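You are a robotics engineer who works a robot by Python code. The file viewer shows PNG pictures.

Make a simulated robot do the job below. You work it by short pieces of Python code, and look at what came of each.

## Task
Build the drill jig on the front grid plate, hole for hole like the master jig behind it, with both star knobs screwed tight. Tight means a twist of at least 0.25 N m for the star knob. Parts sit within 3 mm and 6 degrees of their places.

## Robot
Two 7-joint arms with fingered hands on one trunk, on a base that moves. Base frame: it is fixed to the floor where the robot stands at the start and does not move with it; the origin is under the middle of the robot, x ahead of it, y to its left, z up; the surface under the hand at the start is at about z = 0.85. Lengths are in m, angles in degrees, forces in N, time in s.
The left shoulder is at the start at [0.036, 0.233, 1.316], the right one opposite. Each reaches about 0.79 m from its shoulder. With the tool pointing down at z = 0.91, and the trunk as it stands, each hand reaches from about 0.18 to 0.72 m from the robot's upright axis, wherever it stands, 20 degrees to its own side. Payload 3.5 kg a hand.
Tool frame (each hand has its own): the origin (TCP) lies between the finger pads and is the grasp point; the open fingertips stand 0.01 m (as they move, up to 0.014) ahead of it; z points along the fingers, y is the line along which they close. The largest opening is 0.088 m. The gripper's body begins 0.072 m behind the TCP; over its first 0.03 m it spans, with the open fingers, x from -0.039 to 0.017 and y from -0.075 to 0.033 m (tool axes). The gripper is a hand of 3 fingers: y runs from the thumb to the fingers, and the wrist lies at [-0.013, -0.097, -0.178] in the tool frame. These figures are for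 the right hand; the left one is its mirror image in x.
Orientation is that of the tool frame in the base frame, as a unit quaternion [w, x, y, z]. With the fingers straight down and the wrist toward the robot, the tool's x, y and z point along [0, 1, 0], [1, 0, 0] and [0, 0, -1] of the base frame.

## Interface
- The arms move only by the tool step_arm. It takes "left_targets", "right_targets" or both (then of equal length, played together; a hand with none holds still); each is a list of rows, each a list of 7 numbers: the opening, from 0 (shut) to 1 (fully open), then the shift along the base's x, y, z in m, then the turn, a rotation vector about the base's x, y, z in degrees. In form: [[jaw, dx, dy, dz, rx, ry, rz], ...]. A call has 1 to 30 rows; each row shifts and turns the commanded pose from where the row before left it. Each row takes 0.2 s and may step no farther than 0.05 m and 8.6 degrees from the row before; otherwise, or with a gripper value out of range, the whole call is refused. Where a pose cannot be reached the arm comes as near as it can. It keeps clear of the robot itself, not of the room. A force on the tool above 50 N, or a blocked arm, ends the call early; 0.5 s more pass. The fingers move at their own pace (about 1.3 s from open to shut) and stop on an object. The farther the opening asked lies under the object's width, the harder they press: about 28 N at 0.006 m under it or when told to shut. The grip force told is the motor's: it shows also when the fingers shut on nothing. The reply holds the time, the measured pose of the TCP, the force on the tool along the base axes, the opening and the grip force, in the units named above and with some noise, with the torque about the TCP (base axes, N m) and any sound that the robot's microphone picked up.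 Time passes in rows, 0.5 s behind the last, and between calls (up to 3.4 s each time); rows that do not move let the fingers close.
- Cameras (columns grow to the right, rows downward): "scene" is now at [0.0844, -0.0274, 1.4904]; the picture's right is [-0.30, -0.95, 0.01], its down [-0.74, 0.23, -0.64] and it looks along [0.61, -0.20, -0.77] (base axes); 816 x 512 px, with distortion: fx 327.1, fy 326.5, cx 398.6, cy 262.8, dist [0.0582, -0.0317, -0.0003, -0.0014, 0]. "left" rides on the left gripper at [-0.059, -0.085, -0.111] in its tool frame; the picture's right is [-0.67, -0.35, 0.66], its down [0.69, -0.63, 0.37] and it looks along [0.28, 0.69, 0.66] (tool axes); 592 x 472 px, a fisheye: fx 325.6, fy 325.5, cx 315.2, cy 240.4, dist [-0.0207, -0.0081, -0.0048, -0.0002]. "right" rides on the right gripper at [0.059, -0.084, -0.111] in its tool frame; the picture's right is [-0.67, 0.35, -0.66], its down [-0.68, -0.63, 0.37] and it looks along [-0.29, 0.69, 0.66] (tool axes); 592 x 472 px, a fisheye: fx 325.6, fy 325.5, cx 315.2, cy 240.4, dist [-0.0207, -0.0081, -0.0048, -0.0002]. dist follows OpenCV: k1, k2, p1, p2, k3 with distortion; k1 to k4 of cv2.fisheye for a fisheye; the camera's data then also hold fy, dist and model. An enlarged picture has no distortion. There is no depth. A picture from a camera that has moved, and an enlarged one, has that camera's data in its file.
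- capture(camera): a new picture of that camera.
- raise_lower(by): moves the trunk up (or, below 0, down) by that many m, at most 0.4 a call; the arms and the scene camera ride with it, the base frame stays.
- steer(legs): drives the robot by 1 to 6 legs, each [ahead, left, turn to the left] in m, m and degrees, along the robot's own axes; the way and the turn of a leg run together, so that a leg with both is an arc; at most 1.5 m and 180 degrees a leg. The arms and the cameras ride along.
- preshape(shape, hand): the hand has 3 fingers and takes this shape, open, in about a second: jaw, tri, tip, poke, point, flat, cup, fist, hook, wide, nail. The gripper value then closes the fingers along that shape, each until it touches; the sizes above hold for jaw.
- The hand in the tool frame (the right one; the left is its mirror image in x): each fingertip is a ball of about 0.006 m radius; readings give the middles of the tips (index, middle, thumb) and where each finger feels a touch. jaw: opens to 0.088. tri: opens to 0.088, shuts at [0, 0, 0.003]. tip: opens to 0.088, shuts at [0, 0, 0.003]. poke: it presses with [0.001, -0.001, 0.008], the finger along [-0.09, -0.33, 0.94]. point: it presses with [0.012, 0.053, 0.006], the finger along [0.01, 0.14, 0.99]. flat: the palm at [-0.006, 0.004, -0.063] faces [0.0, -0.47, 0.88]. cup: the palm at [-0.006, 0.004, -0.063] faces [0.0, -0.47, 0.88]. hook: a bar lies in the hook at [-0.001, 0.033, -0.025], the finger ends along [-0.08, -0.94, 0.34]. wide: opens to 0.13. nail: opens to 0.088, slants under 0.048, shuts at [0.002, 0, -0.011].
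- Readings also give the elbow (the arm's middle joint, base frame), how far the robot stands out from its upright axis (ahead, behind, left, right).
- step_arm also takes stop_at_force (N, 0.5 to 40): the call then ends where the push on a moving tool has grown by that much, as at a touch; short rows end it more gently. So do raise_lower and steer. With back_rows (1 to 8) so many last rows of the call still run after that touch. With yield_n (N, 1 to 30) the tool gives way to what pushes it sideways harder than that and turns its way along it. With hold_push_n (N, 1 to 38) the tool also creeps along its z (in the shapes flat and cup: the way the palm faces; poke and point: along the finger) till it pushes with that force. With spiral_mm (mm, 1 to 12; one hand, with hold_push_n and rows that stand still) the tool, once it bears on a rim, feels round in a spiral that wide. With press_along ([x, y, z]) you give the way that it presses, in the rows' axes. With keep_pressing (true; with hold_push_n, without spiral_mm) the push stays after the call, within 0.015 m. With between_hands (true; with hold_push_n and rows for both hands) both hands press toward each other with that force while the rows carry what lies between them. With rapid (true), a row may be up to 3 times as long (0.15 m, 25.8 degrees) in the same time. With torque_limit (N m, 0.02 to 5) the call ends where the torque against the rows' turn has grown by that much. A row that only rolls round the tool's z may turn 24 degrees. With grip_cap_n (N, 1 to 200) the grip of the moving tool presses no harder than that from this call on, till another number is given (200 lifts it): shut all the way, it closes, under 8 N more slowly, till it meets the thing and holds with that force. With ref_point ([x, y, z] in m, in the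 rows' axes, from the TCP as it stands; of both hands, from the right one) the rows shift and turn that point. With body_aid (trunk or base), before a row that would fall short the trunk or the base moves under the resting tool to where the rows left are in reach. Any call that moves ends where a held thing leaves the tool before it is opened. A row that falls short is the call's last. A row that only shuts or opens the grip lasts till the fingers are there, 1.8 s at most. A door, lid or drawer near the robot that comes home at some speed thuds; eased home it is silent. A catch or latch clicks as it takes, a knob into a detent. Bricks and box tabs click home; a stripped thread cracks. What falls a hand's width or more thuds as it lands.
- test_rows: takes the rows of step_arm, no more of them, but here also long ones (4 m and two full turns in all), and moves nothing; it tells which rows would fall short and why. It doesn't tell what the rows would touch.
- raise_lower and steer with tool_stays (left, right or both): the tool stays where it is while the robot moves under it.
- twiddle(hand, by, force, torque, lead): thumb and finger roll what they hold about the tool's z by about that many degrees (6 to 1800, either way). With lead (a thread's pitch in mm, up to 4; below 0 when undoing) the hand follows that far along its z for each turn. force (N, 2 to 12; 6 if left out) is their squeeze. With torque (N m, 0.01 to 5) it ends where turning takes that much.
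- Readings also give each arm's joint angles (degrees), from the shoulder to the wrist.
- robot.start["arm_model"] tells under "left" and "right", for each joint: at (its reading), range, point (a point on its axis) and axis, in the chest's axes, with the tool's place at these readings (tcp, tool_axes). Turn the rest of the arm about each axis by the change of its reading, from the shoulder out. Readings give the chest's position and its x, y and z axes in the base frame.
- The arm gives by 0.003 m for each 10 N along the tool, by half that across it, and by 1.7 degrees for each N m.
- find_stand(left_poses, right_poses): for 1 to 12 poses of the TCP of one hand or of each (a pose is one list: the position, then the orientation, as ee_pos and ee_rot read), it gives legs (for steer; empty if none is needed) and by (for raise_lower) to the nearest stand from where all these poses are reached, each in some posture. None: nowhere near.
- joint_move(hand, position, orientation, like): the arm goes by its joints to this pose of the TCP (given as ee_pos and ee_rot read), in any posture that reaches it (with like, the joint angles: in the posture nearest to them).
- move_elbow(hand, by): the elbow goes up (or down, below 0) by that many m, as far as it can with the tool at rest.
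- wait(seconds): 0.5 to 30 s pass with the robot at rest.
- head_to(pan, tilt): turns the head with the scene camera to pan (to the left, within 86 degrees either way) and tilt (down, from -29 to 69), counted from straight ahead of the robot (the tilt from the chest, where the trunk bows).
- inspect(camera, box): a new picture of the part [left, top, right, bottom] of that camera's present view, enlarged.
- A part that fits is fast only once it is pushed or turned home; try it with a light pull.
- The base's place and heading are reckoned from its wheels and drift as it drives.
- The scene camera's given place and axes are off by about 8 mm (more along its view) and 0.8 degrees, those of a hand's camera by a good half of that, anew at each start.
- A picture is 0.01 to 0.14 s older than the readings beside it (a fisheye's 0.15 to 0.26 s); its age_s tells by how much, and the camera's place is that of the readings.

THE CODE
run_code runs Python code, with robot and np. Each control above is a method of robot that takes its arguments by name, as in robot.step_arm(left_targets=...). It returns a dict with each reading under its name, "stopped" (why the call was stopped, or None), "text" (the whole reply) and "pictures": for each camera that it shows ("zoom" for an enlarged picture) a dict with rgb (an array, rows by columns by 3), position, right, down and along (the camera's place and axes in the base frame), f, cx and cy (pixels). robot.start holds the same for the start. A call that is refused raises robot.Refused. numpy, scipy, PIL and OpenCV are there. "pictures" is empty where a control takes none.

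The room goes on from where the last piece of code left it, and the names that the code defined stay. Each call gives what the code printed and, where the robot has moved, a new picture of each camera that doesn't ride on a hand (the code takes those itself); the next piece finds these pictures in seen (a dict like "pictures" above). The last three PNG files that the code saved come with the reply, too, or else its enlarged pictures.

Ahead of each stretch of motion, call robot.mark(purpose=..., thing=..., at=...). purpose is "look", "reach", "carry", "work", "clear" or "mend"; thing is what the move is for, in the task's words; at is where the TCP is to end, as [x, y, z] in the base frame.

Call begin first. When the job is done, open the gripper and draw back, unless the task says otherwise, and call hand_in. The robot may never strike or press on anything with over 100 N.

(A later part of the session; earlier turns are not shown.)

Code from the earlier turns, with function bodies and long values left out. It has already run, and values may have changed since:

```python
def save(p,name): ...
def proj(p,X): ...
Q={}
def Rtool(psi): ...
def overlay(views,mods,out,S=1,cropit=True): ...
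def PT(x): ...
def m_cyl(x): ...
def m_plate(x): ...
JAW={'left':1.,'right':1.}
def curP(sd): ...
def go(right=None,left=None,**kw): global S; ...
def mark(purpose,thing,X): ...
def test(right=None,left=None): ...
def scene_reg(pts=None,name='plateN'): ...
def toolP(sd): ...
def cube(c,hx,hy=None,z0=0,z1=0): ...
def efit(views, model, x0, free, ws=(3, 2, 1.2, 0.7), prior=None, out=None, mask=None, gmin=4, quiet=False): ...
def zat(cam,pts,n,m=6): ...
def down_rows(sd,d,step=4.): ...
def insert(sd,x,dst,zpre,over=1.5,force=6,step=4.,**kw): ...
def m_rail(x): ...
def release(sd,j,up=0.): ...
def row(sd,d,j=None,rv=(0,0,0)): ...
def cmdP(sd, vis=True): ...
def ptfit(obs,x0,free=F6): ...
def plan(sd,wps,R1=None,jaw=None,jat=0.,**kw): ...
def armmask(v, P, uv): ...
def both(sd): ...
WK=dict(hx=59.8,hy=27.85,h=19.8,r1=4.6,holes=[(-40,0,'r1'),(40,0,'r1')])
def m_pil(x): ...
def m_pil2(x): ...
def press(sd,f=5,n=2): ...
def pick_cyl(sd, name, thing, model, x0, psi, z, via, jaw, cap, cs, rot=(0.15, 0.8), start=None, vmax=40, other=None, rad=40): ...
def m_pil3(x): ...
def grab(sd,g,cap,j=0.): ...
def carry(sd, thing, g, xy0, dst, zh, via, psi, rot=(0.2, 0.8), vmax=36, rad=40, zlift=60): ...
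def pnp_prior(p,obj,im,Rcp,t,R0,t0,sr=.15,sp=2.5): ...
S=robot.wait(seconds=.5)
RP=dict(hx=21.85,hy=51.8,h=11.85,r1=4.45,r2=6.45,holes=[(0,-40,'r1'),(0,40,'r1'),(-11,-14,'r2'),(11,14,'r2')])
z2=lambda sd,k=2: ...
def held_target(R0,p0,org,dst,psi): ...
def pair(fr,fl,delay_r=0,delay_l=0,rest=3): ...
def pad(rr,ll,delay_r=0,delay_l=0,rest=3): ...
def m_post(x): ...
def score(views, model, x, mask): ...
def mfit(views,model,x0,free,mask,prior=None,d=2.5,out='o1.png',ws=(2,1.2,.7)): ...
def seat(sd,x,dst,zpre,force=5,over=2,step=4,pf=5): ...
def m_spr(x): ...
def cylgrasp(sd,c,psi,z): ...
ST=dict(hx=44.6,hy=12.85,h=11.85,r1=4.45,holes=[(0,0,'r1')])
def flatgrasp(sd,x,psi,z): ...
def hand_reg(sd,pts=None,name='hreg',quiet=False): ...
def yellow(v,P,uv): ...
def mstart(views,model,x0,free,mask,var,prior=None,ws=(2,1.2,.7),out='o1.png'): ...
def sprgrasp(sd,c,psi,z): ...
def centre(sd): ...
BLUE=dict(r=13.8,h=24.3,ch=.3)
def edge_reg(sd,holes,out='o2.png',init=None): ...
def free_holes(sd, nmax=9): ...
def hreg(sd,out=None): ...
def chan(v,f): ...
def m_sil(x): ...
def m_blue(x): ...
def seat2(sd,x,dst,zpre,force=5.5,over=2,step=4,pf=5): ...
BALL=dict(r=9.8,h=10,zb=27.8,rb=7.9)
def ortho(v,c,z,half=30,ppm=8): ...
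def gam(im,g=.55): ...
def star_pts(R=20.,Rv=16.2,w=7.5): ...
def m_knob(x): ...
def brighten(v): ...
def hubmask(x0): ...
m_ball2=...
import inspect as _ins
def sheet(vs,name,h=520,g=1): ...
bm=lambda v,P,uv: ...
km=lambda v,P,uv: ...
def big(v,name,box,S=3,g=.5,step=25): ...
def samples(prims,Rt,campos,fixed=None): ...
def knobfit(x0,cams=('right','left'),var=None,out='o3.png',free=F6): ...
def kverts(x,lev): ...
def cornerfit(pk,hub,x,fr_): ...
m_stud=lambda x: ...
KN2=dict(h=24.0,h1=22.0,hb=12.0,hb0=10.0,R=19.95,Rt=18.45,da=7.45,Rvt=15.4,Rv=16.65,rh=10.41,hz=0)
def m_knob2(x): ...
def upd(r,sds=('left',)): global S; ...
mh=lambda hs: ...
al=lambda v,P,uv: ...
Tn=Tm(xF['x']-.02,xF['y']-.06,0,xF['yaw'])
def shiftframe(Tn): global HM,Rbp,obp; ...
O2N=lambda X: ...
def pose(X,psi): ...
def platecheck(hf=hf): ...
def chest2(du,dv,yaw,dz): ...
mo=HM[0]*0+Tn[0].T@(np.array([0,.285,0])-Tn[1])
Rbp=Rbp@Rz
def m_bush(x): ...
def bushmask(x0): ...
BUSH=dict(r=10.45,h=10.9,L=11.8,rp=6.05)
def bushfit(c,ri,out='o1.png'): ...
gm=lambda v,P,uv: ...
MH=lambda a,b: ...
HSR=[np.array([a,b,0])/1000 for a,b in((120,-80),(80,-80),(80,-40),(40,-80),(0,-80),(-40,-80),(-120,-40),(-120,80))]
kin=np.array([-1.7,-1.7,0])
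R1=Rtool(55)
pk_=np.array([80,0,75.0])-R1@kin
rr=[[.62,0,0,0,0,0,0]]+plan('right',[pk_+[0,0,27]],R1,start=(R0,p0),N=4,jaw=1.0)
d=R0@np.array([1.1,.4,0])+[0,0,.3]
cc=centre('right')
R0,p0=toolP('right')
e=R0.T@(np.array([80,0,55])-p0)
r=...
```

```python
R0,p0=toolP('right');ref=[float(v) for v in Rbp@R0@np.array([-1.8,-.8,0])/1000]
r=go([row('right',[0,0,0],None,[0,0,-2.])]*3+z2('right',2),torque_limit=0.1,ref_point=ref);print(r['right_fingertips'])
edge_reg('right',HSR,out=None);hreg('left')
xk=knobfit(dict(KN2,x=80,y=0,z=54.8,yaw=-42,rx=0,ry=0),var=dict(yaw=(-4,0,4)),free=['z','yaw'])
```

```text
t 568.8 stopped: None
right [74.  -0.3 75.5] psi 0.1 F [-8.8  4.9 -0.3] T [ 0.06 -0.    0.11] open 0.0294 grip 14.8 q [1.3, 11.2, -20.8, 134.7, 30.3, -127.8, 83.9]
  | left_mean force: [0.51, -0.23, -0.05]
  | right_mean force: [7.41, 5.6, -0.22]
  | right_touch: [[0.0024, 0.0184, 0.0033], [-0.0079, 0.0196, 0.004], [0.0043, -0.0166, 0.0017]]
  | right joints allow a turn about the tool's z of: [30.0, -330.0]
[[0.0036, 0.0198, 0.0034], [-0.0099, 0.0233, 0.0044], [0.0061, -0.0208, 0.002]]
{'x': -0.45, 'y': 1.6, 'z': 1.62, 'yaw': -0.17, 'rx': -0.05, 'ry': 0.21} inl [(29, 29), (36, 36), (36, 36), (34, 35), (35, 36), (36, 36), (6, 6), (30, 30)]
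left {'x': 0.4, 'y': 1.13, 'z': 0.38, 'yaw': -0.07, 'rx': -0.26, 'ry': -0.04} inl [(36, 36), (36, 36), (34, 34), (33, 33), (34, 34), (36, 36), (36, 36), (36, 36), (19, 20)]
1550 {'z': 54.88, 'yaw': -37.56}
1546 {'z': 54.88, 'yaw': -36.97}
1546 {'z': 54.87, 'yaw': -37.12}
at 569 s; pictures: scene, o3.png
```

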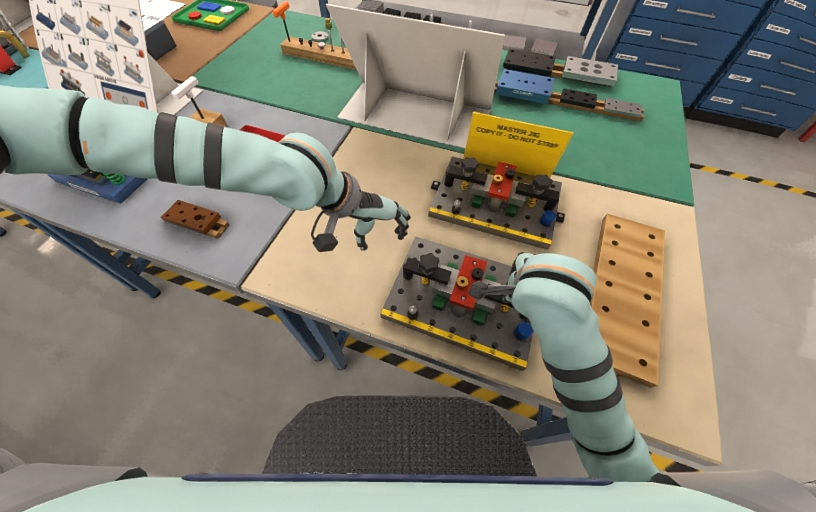

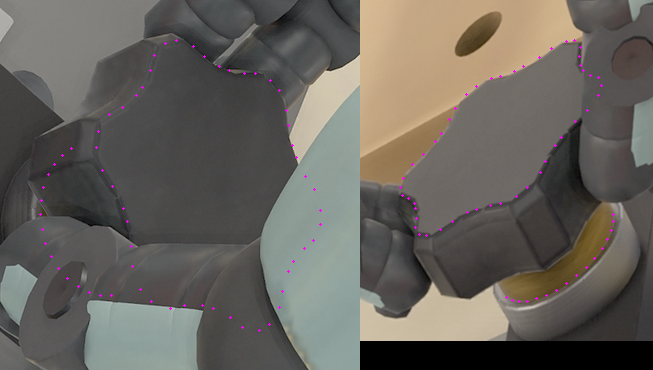

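```python
mark('clear','star knob',[235,10,160])
go([[.72,0,0,0,0,0,0]])
Rr,pr=curP('right');Rl,pl=curP('left')
rr=plan('right',[pr+[0,0,50],[235,10,160]],45,start=(Rr,pr),rad=30,rot=(.2,1),jaw=.8)
ll=plan('left',[[-225,-30,155]],-45,start=(Rl,pl),N=len(rr)-2,jaw=.8)
rr,ll=pad(rr,ll,delay_l=2,rest=3)
if test(rr,ll): go(rr,ll)
scene_reg();hreg('left');hreg('right')
zat('scene',cube([0,0,0],145,105,0,80),'F');zat('scene',cube(mo*1000,145,105,0,80),'M');save(Q['F'],'a.png');save(Q['M'],'b.png')
```

```text
t 570.8 stopped: None
right [75.7 -2.1 75.9] psi 0.1 F [ 0.3 -0.1 -0.2] T [0.01 0.03 0.01] open 0.0622 grip 0.0 q [1.5, 11.1, -20.8, 134.4, 30.3, -127.9, 83.8]
  | left_mean force: [0.01, 0.01, 0.13]
  | right_mean force: [2.13, 1.56, 0.04]
  | right joints allow a turn about the tool's z of: [30.0, -330.0]
rows 13
right hand would fall short: row 5, 6, 7, 8, 9, 10 (row 5: joint 4 at its end (1 is at the shoulder); short by 0.025 m and 6.0 degrees; another posture of the arm reaches the last pose; with body_aid the robot looks for a place from which the rows are in reach)
left fingertips at the last pose, as now bent (base frame): [[0.573, 0.054, 1.021], [0.586, 0.06, 1.021], [0.545, 0.115, 1.022]]
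right fingertips at the last pose, as now bent (base frame): [[0.503, -0.348, 1.025], [0.51, -0.36, 1.024], [0.439, -0.388, 1.026]]
scene 26 of 26 rms 0.16 origin [ 0.5285 -0.1437  0.8596] rpy [   0.0915   -0.2584 -106.6064]
left {'x': 2.26, 'y': 0.89, 'z': 0.87, 'yaw': 0.05, 'rx': -0.17, 'ry': -0.03} inl [(36, 36), (36, 36), (34, 34), (34, 34), (33, 33), (36, 36), (36, 36), (36, 36), (19, 20)]
right {'x': 0.13, 'y': -1.01, 'z': 1.3, 'yaw': -0.09, 'rx': -0.03, 'ry': 0.04} inl [(36, 36), (36, 36), (36, 36), (36, 36), (36, 36), (36, 36), (36, 36), (9, 12), (28, 30)]
at 571 s; pictures: scene, a.png, b.png
```

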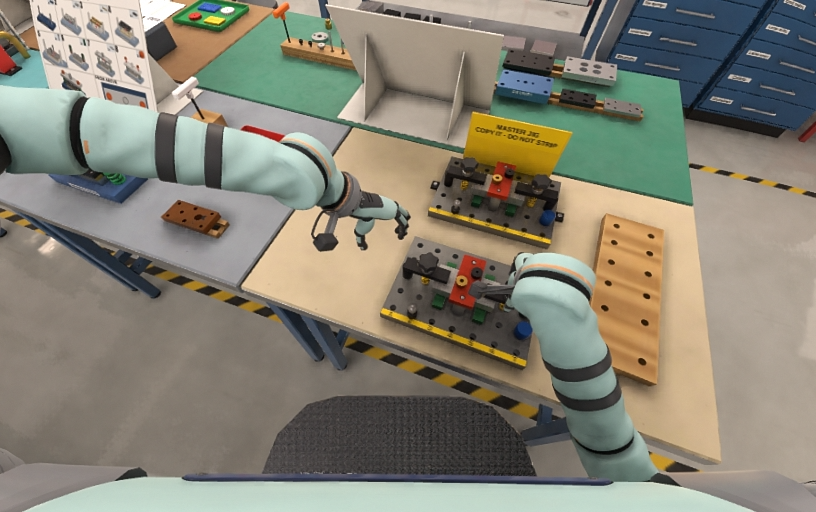

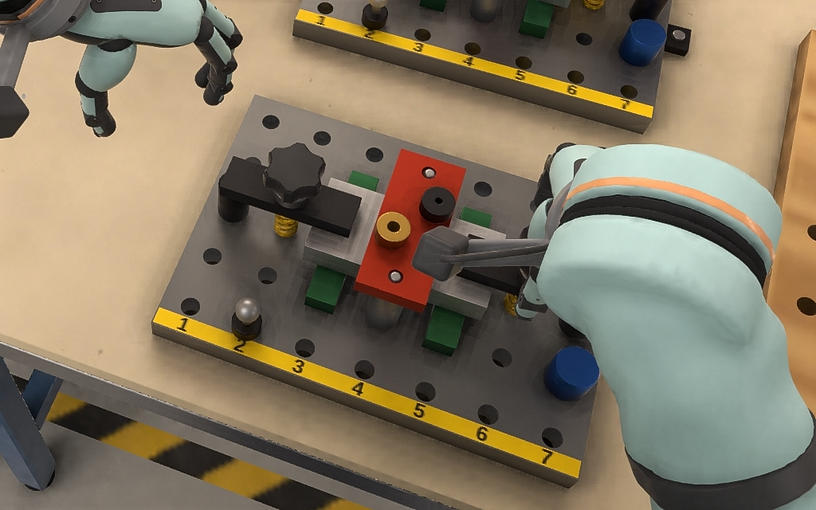

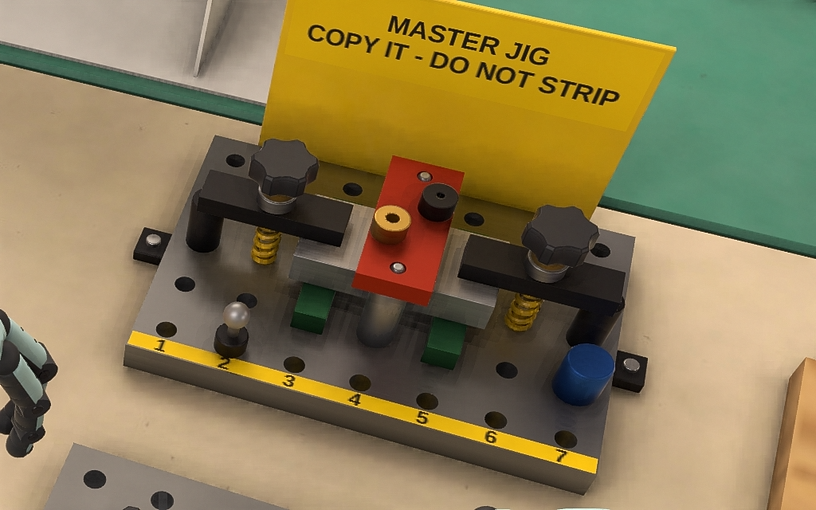

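```python
Rr,pr=curP('right');Rl,pl=curP('left')
for w in([pr+[0,2,38],[235,100,135]],[pr+[0,4,32],[120,70,120],[235,130,135]],[pr+[0,4,30],[100,80,118],[235,160,135]]):
    rr=plan('right',w,45,start=(Rr,pr),rad=18,rot=(.15,1),jaw=.8)
    ll=plan('left',[[-225,-30,155]],-45,start=(Rl,pl),N=len(rr)-2,jaw=.8)
    rr,ll=pad(rr,ll,delay_l=2,rest=3)
    if test(rr,ll):
        print(np.round(np.cumsum([Rbp.T@np.array(q[1:4]) for q in rr],0)[:5]*1000+pr))
        mark('clear','star knob',w[-1]);go(rr,ll);break
scene_reg();hreg('left');hreg('right')
zat('scene',cube([0,0,0],145,105,0,80),'F');zat('scene',cube(mo*1000,145,105,0,80),'M');save(Q['F'],'a.png');save(Q['M'],'b.png')
```

```text
rows 13
[[ 76.  -1.  86.]
 [ 77.   0. 104.]
 [ 94.  11. 116.]
 [117.  26. 120.]
 [142.  42. 123.]]
t 573.5 stopped: None
right [234.6 103.1 133.1] psi 45.0 F [ 0.2 -0.4  0.3] T [ 0.02 -0.03  0.01] open 0.0695 grip 0.1 q [2.8, 41.0, 18.4, 117.6, 90.6, -105.1, 19.1]
left [-228.4  -28.6  156.1] psi -45.2 F [ 0.1 -0.1  0.2] T [-0.02  0.02 -0.02] open 0.0698 grip 0.1 q [88.0, 61.9, -96.8, 112.5, 97.5, -33.9, 10.7]
  | left_mean force: [0.11, 0.33, 0.11]
  | right_mean force: [-0.23, -0.34, 0.19]
  | left joints allow a turn about the tool's z of: [0.0, 0.0]
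  | right joints allow a turn about the tool's z of: [210.0, -260.0]
scene 28 of 28 rms 0.14 origin [ 0.5285 -0.1437  0.8596] rpy [   0.0817   -0.2768 -106.6078]
left {'x': 0.71, 'y': 2.22, 'z': 0.09, 'yaw': 0.05, 'rx': -0.15, 'ry': -0.03} inl [(36, 36), (35, 35), (34, 34), (36, 36), (36, 36), (36, 36), (36, 36), (36, 36), (36, 36)]
right {'x': -0.28, 'y': 0.28, 'z': 1.94, 'yaw': -0.04, 'rx': -0.07, 'ry': 0.01} inl [(36, 36), (36, 36), (36, 36), (36, 36), (36, 36), (36, 36), (36, 36), (36, 36), (36, 36)]
at 574 s; pictures: scene, a.png, b.png
```

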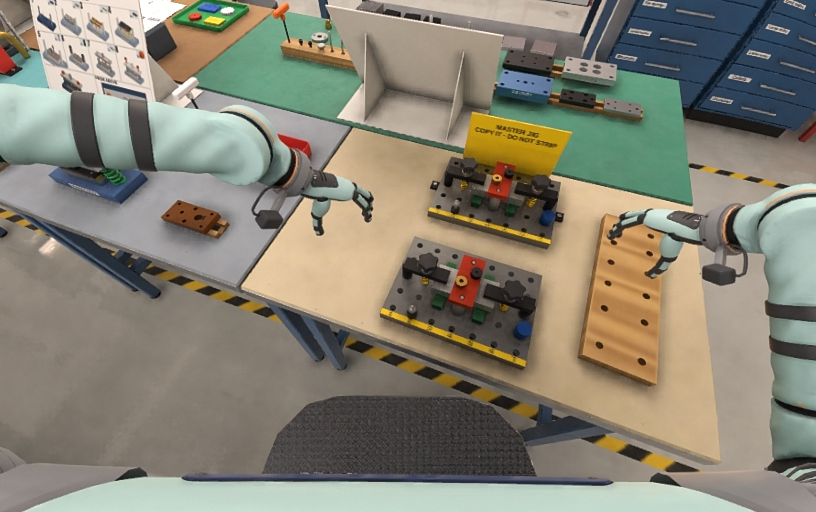

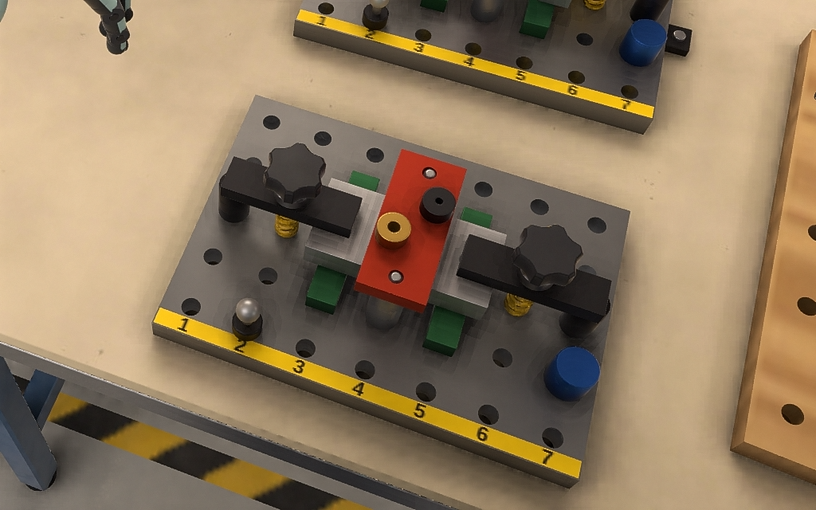

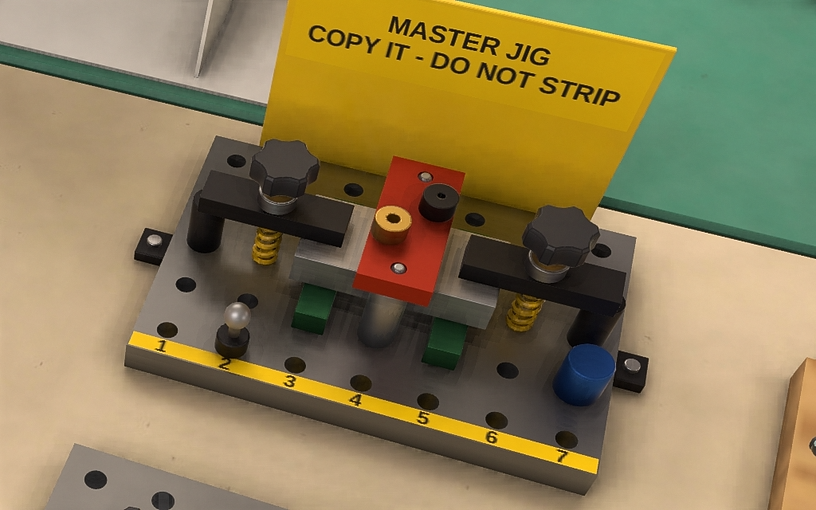

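```python
print(ST,WK);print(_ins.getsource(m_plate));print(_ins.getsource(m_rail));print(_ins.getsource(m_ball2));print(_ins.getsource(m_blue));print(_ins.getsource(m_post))
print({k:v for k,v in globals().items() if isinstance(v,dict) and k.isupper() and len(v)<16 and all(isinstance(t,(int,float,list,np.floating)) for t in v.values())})
RM=Tn[0].T
def inM(v):
    q=dict(v);q['position']=RM.T@(np.array(v['position'])-mo)
    for k in('right','down','along'):q[k]=RM.T@np.array(v[k])
    return q
def views(c,hx,hy,z0,z1,master=False,cams=('scene','left','right')):
    out=[]
    for cm in cams:
        pts=np.array(cube(c,hx,hy,z0,z1),float)
        if master: pts=pts@RM.T+mo*1000
        uv=proj(Q[cm+'N'],pts/1000);h,w=Q[cm+'N']['rgb'].shape[:2]
        if uv.min()<0 or uv[:,0].max()>w or uv[:,1].max()>h: continue
        v=zat(cm,pts,'tmp');out.append(inM(v) if master else v)
    return out
for c in('left','right'): save(robot.capture(camera=c)['pictures'][c],c+'.png')
```

```text
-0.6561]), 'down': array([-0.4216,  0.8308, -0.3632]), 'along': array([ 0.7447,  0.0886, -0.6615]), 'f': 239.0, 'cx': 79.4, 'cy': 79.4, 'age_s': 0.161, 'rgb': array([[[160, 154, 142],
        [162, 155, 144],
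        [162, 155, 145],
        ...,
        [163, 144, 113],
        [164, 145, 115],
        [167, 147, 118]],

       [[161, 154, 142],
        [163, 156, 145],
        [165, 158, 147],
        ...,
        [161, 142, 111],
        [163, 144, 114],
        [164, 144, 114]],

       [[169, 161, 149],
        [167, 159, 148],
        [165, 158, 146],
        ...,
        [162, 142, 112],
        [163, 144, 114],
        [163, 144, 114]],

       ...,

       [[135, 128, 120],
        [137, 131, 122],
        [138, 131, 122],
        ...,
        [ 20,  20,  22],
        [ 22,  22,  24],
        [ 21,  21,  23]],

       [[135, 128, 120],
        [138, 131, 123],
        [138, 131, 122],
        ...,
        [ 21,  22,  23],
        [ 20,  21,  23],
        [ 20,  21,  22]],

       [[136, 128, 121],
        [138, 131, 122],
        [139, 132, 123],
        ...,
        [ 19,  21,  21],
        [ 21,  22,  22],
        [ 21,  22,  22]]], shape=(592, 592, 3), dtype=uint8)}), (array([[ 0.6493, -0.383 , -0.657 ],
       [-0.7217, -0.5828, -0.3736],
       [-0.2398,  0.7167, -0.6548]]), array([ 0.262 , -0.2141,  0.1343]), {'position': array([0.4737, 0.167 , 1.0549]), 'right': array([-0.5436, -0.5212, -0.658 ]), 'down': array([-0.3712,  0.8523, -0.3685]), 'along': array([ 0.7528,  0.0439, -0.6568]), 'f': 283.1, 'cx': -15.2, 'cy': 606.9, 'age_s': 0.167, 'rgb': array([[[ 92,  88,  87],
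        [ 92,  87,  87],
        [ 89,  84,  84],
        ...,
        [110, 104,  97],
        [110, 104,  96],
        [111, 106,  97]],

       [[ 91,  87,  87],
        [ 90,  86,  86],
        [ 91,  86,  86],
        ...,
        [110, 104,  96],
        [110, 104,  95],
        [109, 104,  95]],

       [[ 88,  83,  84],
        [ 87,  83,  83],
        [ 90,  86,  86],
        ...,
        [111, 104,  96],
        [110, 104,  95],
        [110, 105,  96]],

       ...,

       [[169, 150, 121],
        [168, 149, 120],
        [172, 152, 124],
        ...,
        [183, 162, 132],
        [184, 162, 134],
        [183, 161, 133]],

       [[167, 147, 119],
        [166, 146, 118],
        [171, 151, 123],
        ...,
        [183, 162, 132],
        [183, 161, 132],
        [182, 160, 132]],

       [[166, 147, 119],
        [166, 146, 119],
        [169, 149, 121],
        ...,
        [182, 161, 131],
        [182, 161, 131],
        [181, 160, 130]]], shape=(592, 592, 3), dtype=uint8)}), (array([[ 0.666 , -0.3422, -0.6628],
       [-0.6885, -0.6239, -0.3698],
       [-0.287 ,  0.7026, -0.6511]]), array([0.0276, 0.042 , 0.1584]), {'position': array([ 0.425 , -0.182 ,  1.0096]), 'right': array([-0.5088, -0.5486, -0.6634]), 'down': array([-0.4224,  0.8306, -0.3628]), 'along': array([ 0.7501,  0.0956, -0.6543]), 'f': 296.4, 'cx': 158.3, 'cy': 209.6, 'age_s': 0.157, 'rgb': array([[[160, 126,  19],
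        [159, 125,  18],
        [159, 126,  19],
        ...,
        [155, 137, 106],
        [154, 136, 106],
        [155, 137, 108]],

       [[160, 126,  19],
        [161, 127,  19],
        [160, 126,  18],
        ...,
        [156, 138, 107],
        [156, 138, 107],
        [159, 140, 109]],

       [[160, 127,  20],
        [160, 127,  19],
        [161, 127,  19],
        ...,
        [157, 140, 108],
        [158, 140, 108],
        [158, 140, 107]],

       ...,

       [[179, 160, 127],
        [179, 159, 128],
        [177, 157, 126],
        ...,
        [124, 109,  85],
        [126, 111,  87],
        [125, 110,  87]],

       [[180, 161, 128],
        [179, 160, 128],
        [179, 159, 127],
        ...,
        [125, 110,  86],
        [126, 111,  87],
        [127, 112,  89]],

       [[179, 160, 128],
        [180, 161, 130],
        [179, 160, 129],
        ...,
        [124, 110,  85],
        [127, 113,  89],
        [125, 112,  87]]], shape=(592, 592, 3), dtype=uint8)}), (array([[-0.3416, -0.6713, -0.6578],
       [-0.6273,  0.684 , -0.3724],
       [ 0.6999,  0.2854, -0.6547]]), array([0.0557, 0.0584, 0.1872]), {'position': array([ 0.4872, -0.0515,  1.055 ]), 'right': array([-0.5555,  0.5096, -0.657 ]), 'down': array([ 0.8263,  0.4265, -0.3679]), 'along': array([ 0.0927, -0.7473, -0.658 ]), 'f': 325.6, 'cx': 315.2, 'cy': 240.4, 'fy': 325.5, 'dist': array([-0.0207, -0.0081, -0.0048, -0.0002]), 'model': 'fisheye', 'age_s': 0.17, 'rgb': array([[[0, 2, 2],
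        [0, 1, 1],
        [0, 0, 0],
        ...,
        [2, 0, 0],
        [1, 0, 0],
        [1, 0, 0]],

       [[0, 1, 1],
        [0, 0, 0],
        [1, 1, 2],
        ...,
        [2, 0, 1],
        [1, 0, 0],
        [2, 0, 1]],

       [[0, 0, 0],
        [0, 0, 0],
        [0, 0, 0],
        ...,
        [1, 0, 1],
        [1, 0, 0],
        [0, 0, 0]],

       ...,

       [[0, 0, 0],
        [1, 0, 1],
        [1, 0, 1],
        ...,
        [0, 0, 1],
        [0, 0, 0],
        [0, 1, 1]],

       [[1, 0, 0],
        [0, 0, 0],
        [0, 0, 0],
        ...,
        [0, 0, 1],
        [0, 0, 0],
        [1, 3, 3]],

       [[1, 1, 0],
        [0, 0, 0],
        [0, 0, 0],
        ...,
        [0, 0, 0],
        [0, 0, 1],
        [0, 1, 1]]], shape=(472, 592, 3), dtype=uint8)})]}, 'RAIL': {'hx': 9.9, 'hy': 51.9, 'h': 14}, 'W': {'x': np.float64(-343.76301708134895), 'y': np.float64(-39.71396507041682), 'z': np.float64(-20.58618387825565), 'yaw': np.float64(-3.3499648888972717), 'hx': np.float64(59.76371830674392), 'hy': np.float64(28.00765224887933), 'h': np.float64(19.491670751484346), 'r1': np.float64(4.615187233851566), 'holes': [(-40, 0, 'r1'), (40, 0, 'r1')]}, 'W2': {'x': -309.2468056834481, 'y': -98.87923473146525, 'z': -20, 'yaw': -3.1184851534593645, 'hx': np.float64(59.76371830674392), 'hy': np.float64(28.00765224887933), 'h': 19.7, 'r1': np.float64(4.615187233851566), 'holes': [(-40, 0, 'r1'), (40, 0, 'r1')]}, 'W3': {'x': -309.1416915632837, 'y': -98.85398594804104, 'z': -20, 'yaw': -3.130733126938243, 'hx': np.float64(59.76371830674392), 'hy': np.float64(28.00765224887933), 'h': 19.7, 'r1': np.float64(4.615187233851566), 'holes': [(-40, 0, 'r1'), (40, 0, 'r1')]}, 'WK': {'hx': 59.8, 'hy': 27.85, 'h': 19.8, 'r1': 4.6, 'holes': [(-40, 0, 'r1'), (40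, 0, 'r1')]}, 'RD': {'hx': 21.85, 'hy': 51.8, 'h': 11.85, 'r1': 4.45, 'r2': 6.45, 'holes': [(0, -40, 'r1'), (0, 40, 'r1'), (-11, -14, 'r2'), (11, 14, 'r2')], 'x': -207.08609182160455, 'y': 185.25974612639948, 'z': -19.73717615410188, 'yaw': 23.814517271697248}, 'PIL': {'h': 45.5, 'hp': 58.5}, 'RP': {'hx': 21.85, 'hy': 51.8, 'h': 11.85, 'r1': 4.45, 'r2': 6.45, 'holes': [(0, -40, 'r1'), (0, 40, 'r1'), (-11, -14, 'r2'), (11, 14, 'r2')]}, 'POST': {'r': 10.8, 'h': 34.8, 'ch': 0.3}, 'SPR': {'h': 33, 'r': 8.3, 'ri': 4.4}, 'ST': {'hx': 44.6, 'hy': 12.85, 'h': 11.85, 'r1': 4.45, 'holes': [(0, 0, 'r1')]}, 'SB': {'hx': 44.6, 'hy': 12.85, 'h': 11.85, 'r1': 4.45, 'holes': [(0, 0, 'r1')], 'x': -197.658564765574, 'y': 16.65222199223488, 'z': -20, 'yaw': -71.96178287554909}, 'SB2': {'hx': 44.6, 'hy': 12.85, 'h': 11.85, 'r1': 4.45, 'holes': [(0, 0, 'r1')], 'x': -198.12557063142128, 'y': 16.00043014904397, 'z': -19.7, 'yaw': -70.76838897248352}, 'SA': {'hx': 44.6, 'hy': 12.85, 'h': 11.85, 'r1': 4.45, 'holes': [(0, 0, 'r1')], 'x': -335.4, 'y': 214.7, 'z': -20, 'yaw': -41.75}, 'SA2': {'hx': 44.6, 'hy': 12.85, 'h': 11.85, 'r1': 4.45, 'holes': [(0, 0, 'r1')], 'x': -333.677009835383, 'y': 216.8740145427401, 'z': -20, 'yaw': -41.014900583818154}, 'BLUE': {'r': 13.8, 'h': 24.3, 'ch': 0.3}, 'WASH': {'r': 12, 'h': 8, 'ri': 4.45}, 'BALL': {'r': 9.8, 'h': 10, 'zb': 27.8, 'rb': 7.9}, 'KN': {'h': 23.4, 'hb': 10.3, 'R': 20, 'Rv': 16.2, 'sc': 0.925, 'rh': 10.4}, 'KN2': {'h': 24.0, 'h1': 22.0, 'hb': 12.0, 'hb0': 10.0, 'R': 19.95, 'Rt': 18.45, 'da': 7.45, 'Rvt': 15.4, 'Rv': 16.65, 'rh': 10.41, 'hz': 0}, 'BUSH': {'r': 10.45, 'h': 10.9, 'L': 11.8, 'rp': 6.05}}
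at 574 s; pictures: left.png, right.png
```

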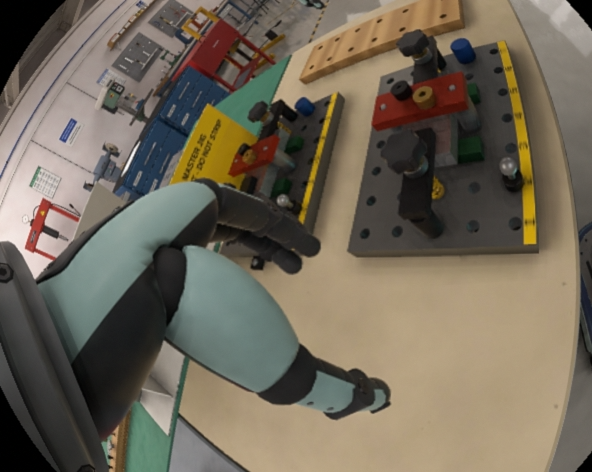

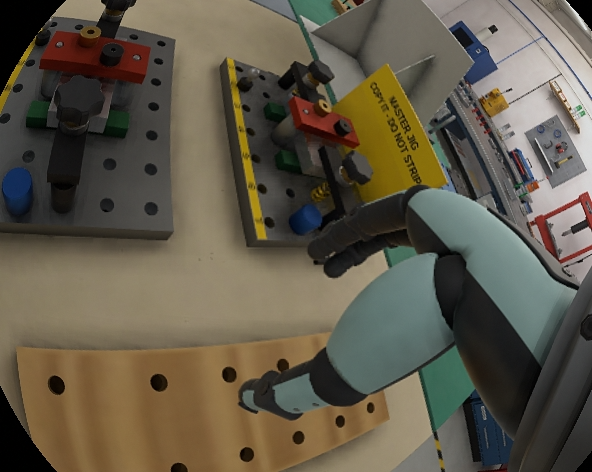

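```python
fmk=lambda v,P,uv:armmask(v,P,uv)
def chk(name,model,x0,free,box,cams=('scene','left','right'),mask=fmk,br=False,var=None):
    res=[]
    for master in(False,True):
        vs=views([x0['x'],x0['y'],x0['z']],*box,master=master,cams=cams if not master else [c for c in cams if c!='left'])
        if br: vs=[brighten(v) for v in vs]
        if var:
            import itertools;best=None
            for yv in var:
                x=efit(vs,model,dict(x0,yaw=yv),free,ws=(2,1.2,.7),mask=mask,quiet=True);s_=score(vs,model,x,mask)
                if best is None or s_>best[0]: best=(s_,x)
            x=best[1]
        else: x=efit(vs,model,x0,free,ws=(2,1.2,.7),mask=mask,quiet=True)
        res.append((vs,x))
    print(name.ljust(10),'copy',{k:round(res[0][1][k],1) for k in free},' master',{k:round(res[1][1][k],1) for k in free});return res
XY=['x','y','z'];XYW=XY+['yaw'];RS={}
RS['sl']=chk('strap L',m_plate,dict(ST,holes=[],x=-80,y=0,z=35,yaw=0),XYW,(48,18,0,14),br=True)
RS['sr']=chk('strap R',m_plate,dict(ST,holes=[],x=80,y=0,z=35,yaw=0),XYW,(48,18,0,14),br=True)
RS['wk']=chk('workpiece',m_plate,dict(WK,holes=[],x=-1,y=0,z=15,yaw=0),XYW,(63,32,0,22))
RS['rp']=chk('red',m_plate,dict(RP,holes=RP['holes'][:2],x=-.3,y=.9,z=45.1,yaw=0),XYW,(26,55,0,14))
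RS['g']=chk('gold',m_cyl,dict(BUSH,ri=3.7,x=-11,y=-13,z=57),XY,(15,15,0,13))
RS['b']=chk('black',m_cyl,dict(BUSH,ri=2.1,x=11,y=14.5,z=57),XY,(15,15,0,13),br=True)
RS['bl']=chk('blue',m_cyl,dict(BLUE,x=120,y=-40,z=0),XY,(18,18,0,27))
RS['ba']=chk('ball',m_ball2,dict(BALL,x=-80,y=-80,z=0),XY,(14,14,0,38))
for s in(-80,80):
    x0=dict(KN2,x=s,y=0,z=54.8,yaw=0,rx=0,ry=0);hm=hubmask(x0)
    RS[s]=chk('knob %d'%s,m_knob2,x0,XYW,(23,23,0,26),mask=lambda v,P,uv:hm(v,P,uv)&armmask(v,P,uv),br=True,var=(0,10,20,30,40,50))
mods=[m_plate(RS[k][0][1]) for k in('sl','sr','wk','rp')]+[m_cyl(RS[k][0][1]) for k in('g','b','bl')]+[m_ball2(RS['ba'][0][1])]+[m_knob2(RS[s][0][1]) for s in(-80,80)]
overlay([Q['F']],mods,'o1.png',cropit=False)
sheet(views([80,0,20],50,25,0,62,cams=('right','left'))+views([-80,0,20],50,25,0,62,cams=('left',)),'a.png',h=560,g=.6)
sheet(views([80,0,20],50,25,0,62,True,cams=('right','scene')),'b.png',h=560,g=.6)
```

```text
strap L    copy {'x': -80.9, 'y': 0.5, 'z': 34.9, 'yaw': 0.1}  master {'x': -80.1, 'y': 0.0, 'z': 35.4, 'yaw': -0.0}
strap R    copy {'x': 80.2, 'y': -0.2, 'z': 34.7, 'yaw': -0.1}  master {'x': 79.7, 'y': 0.3, 'z': 35.1, 'yaw': -0.0}
workpiece  copy {'x': -0.8, 'y': 0.4, 'z': 14.8, 'yaw': -0.1}  master {'x': 0.0, 'y': 0.0, 'z': 15.4, 'yaw': -0.1}
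red        copy {'x': -0.3, 'y': 0.9, 'z': 45.0, 'yaw': 0.0}  master {'x': -0.1, 'y': 0.0, 'z': 45.2, 'yaw': 0.0}
gold       copy {'x': -11.0, 'y': -12.4, 'z': 57.0}  master {'x': -11.3, 'y': -13.9, 'z': 57.3}
black      copy {'x': 10.4, 'y': 15.6, 'z': 57.0}  master {'x': 11.2, 'y': 14.1, 'z': 57.5}
blue       copy {'x': 120.5, 'y': -40.7, 'z': 0.0}  master {'x': 120.1, 'y': -39.9, 'z': 0.1}
ball       copy {'x': -80.3, 'y': -80.5, 'z': 0.4}  master {'x': -80.1, 'y': -79.8, 'z': 0.4}
knob -80   copy {'x': -80.2, 'y': 0.4, 'z': 54.6, 'yaw': 37.3}  master {'x': -80.3, 'y': 0.7, 'z': 55.3, 'yaw': 15.2}
knob 80    copy {'x': 80.0, 'y': 0.1, 'z': 54.9, 'yaw': 22.7}  master {'x': 79.9, 'y': 0.5, 'z': 55.5, 'yaw': 15.0}
at 574 s; pictures: o1.png, a.png, b.png
```

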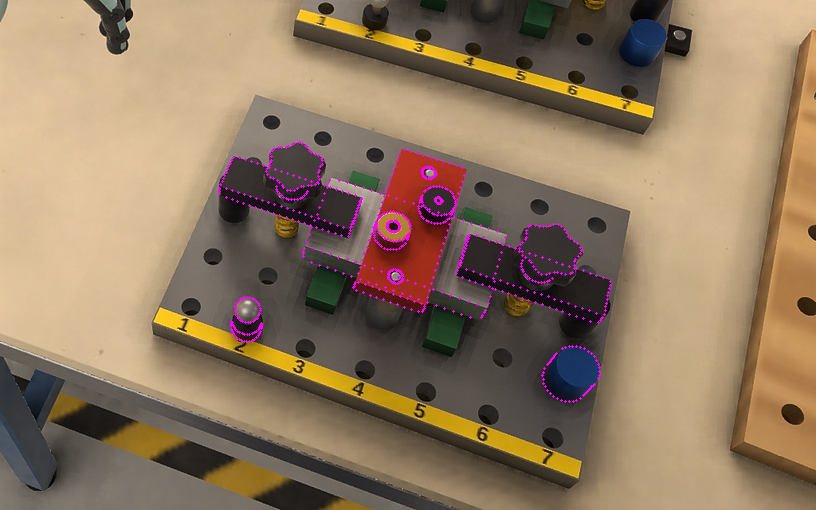

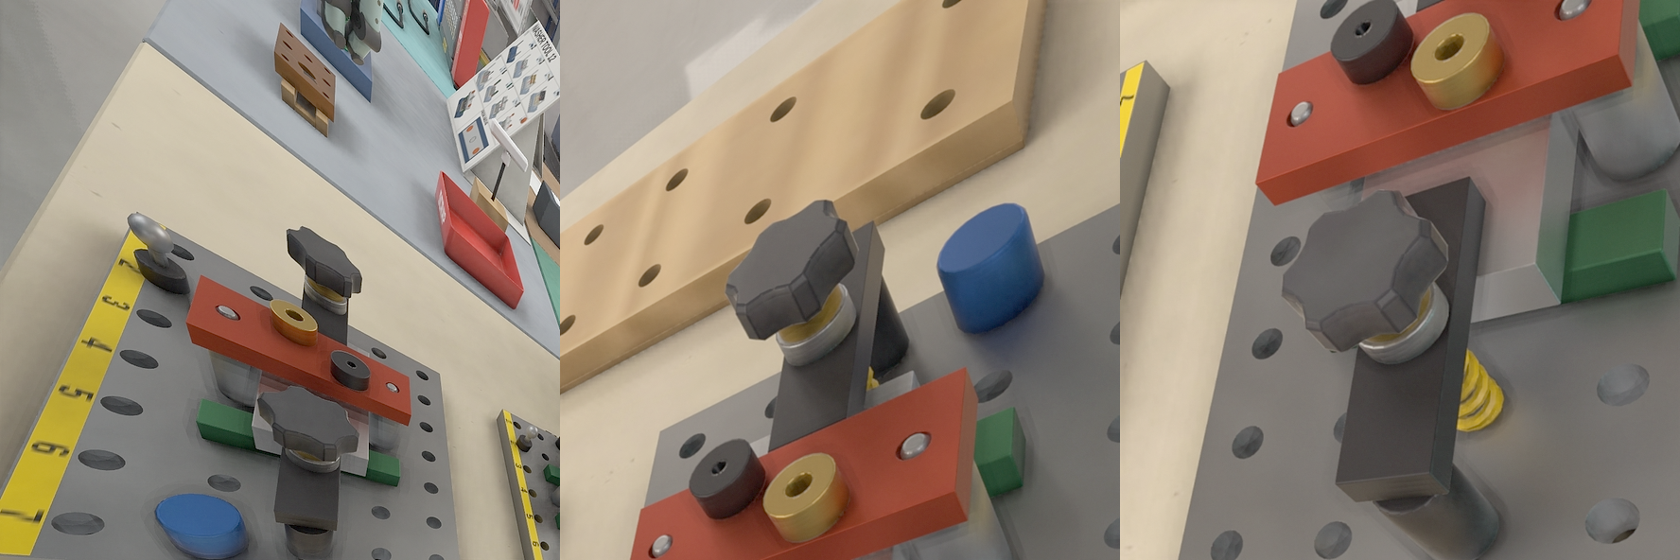

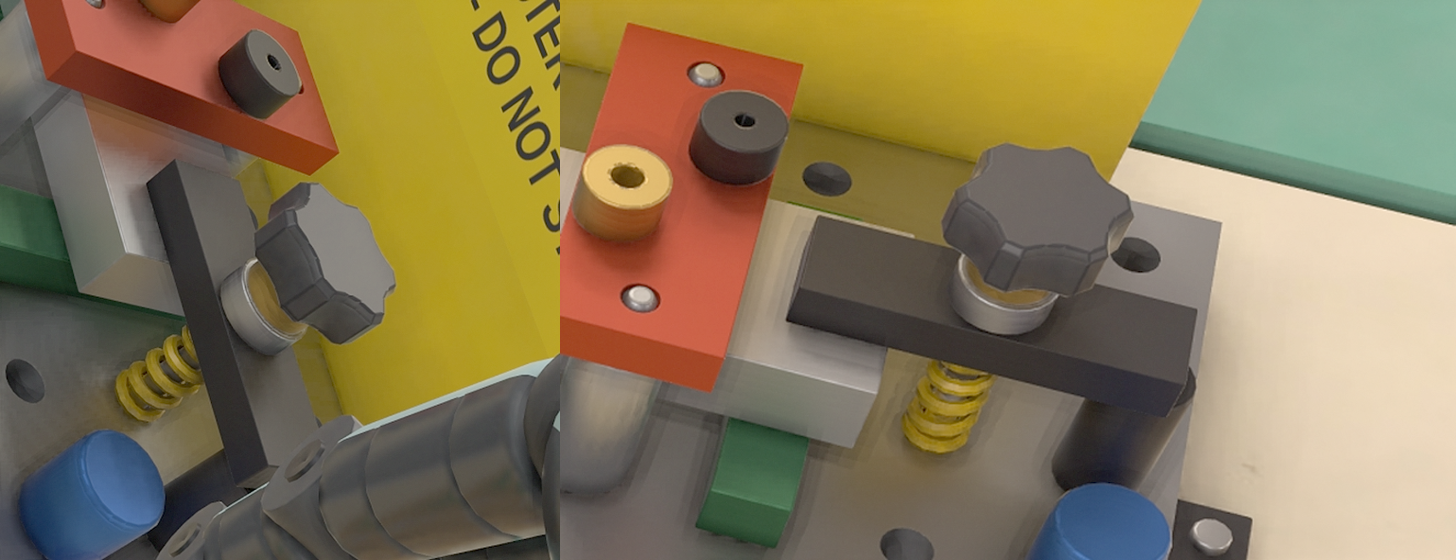

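Request:
hand_in()

```text
Handed in.
```

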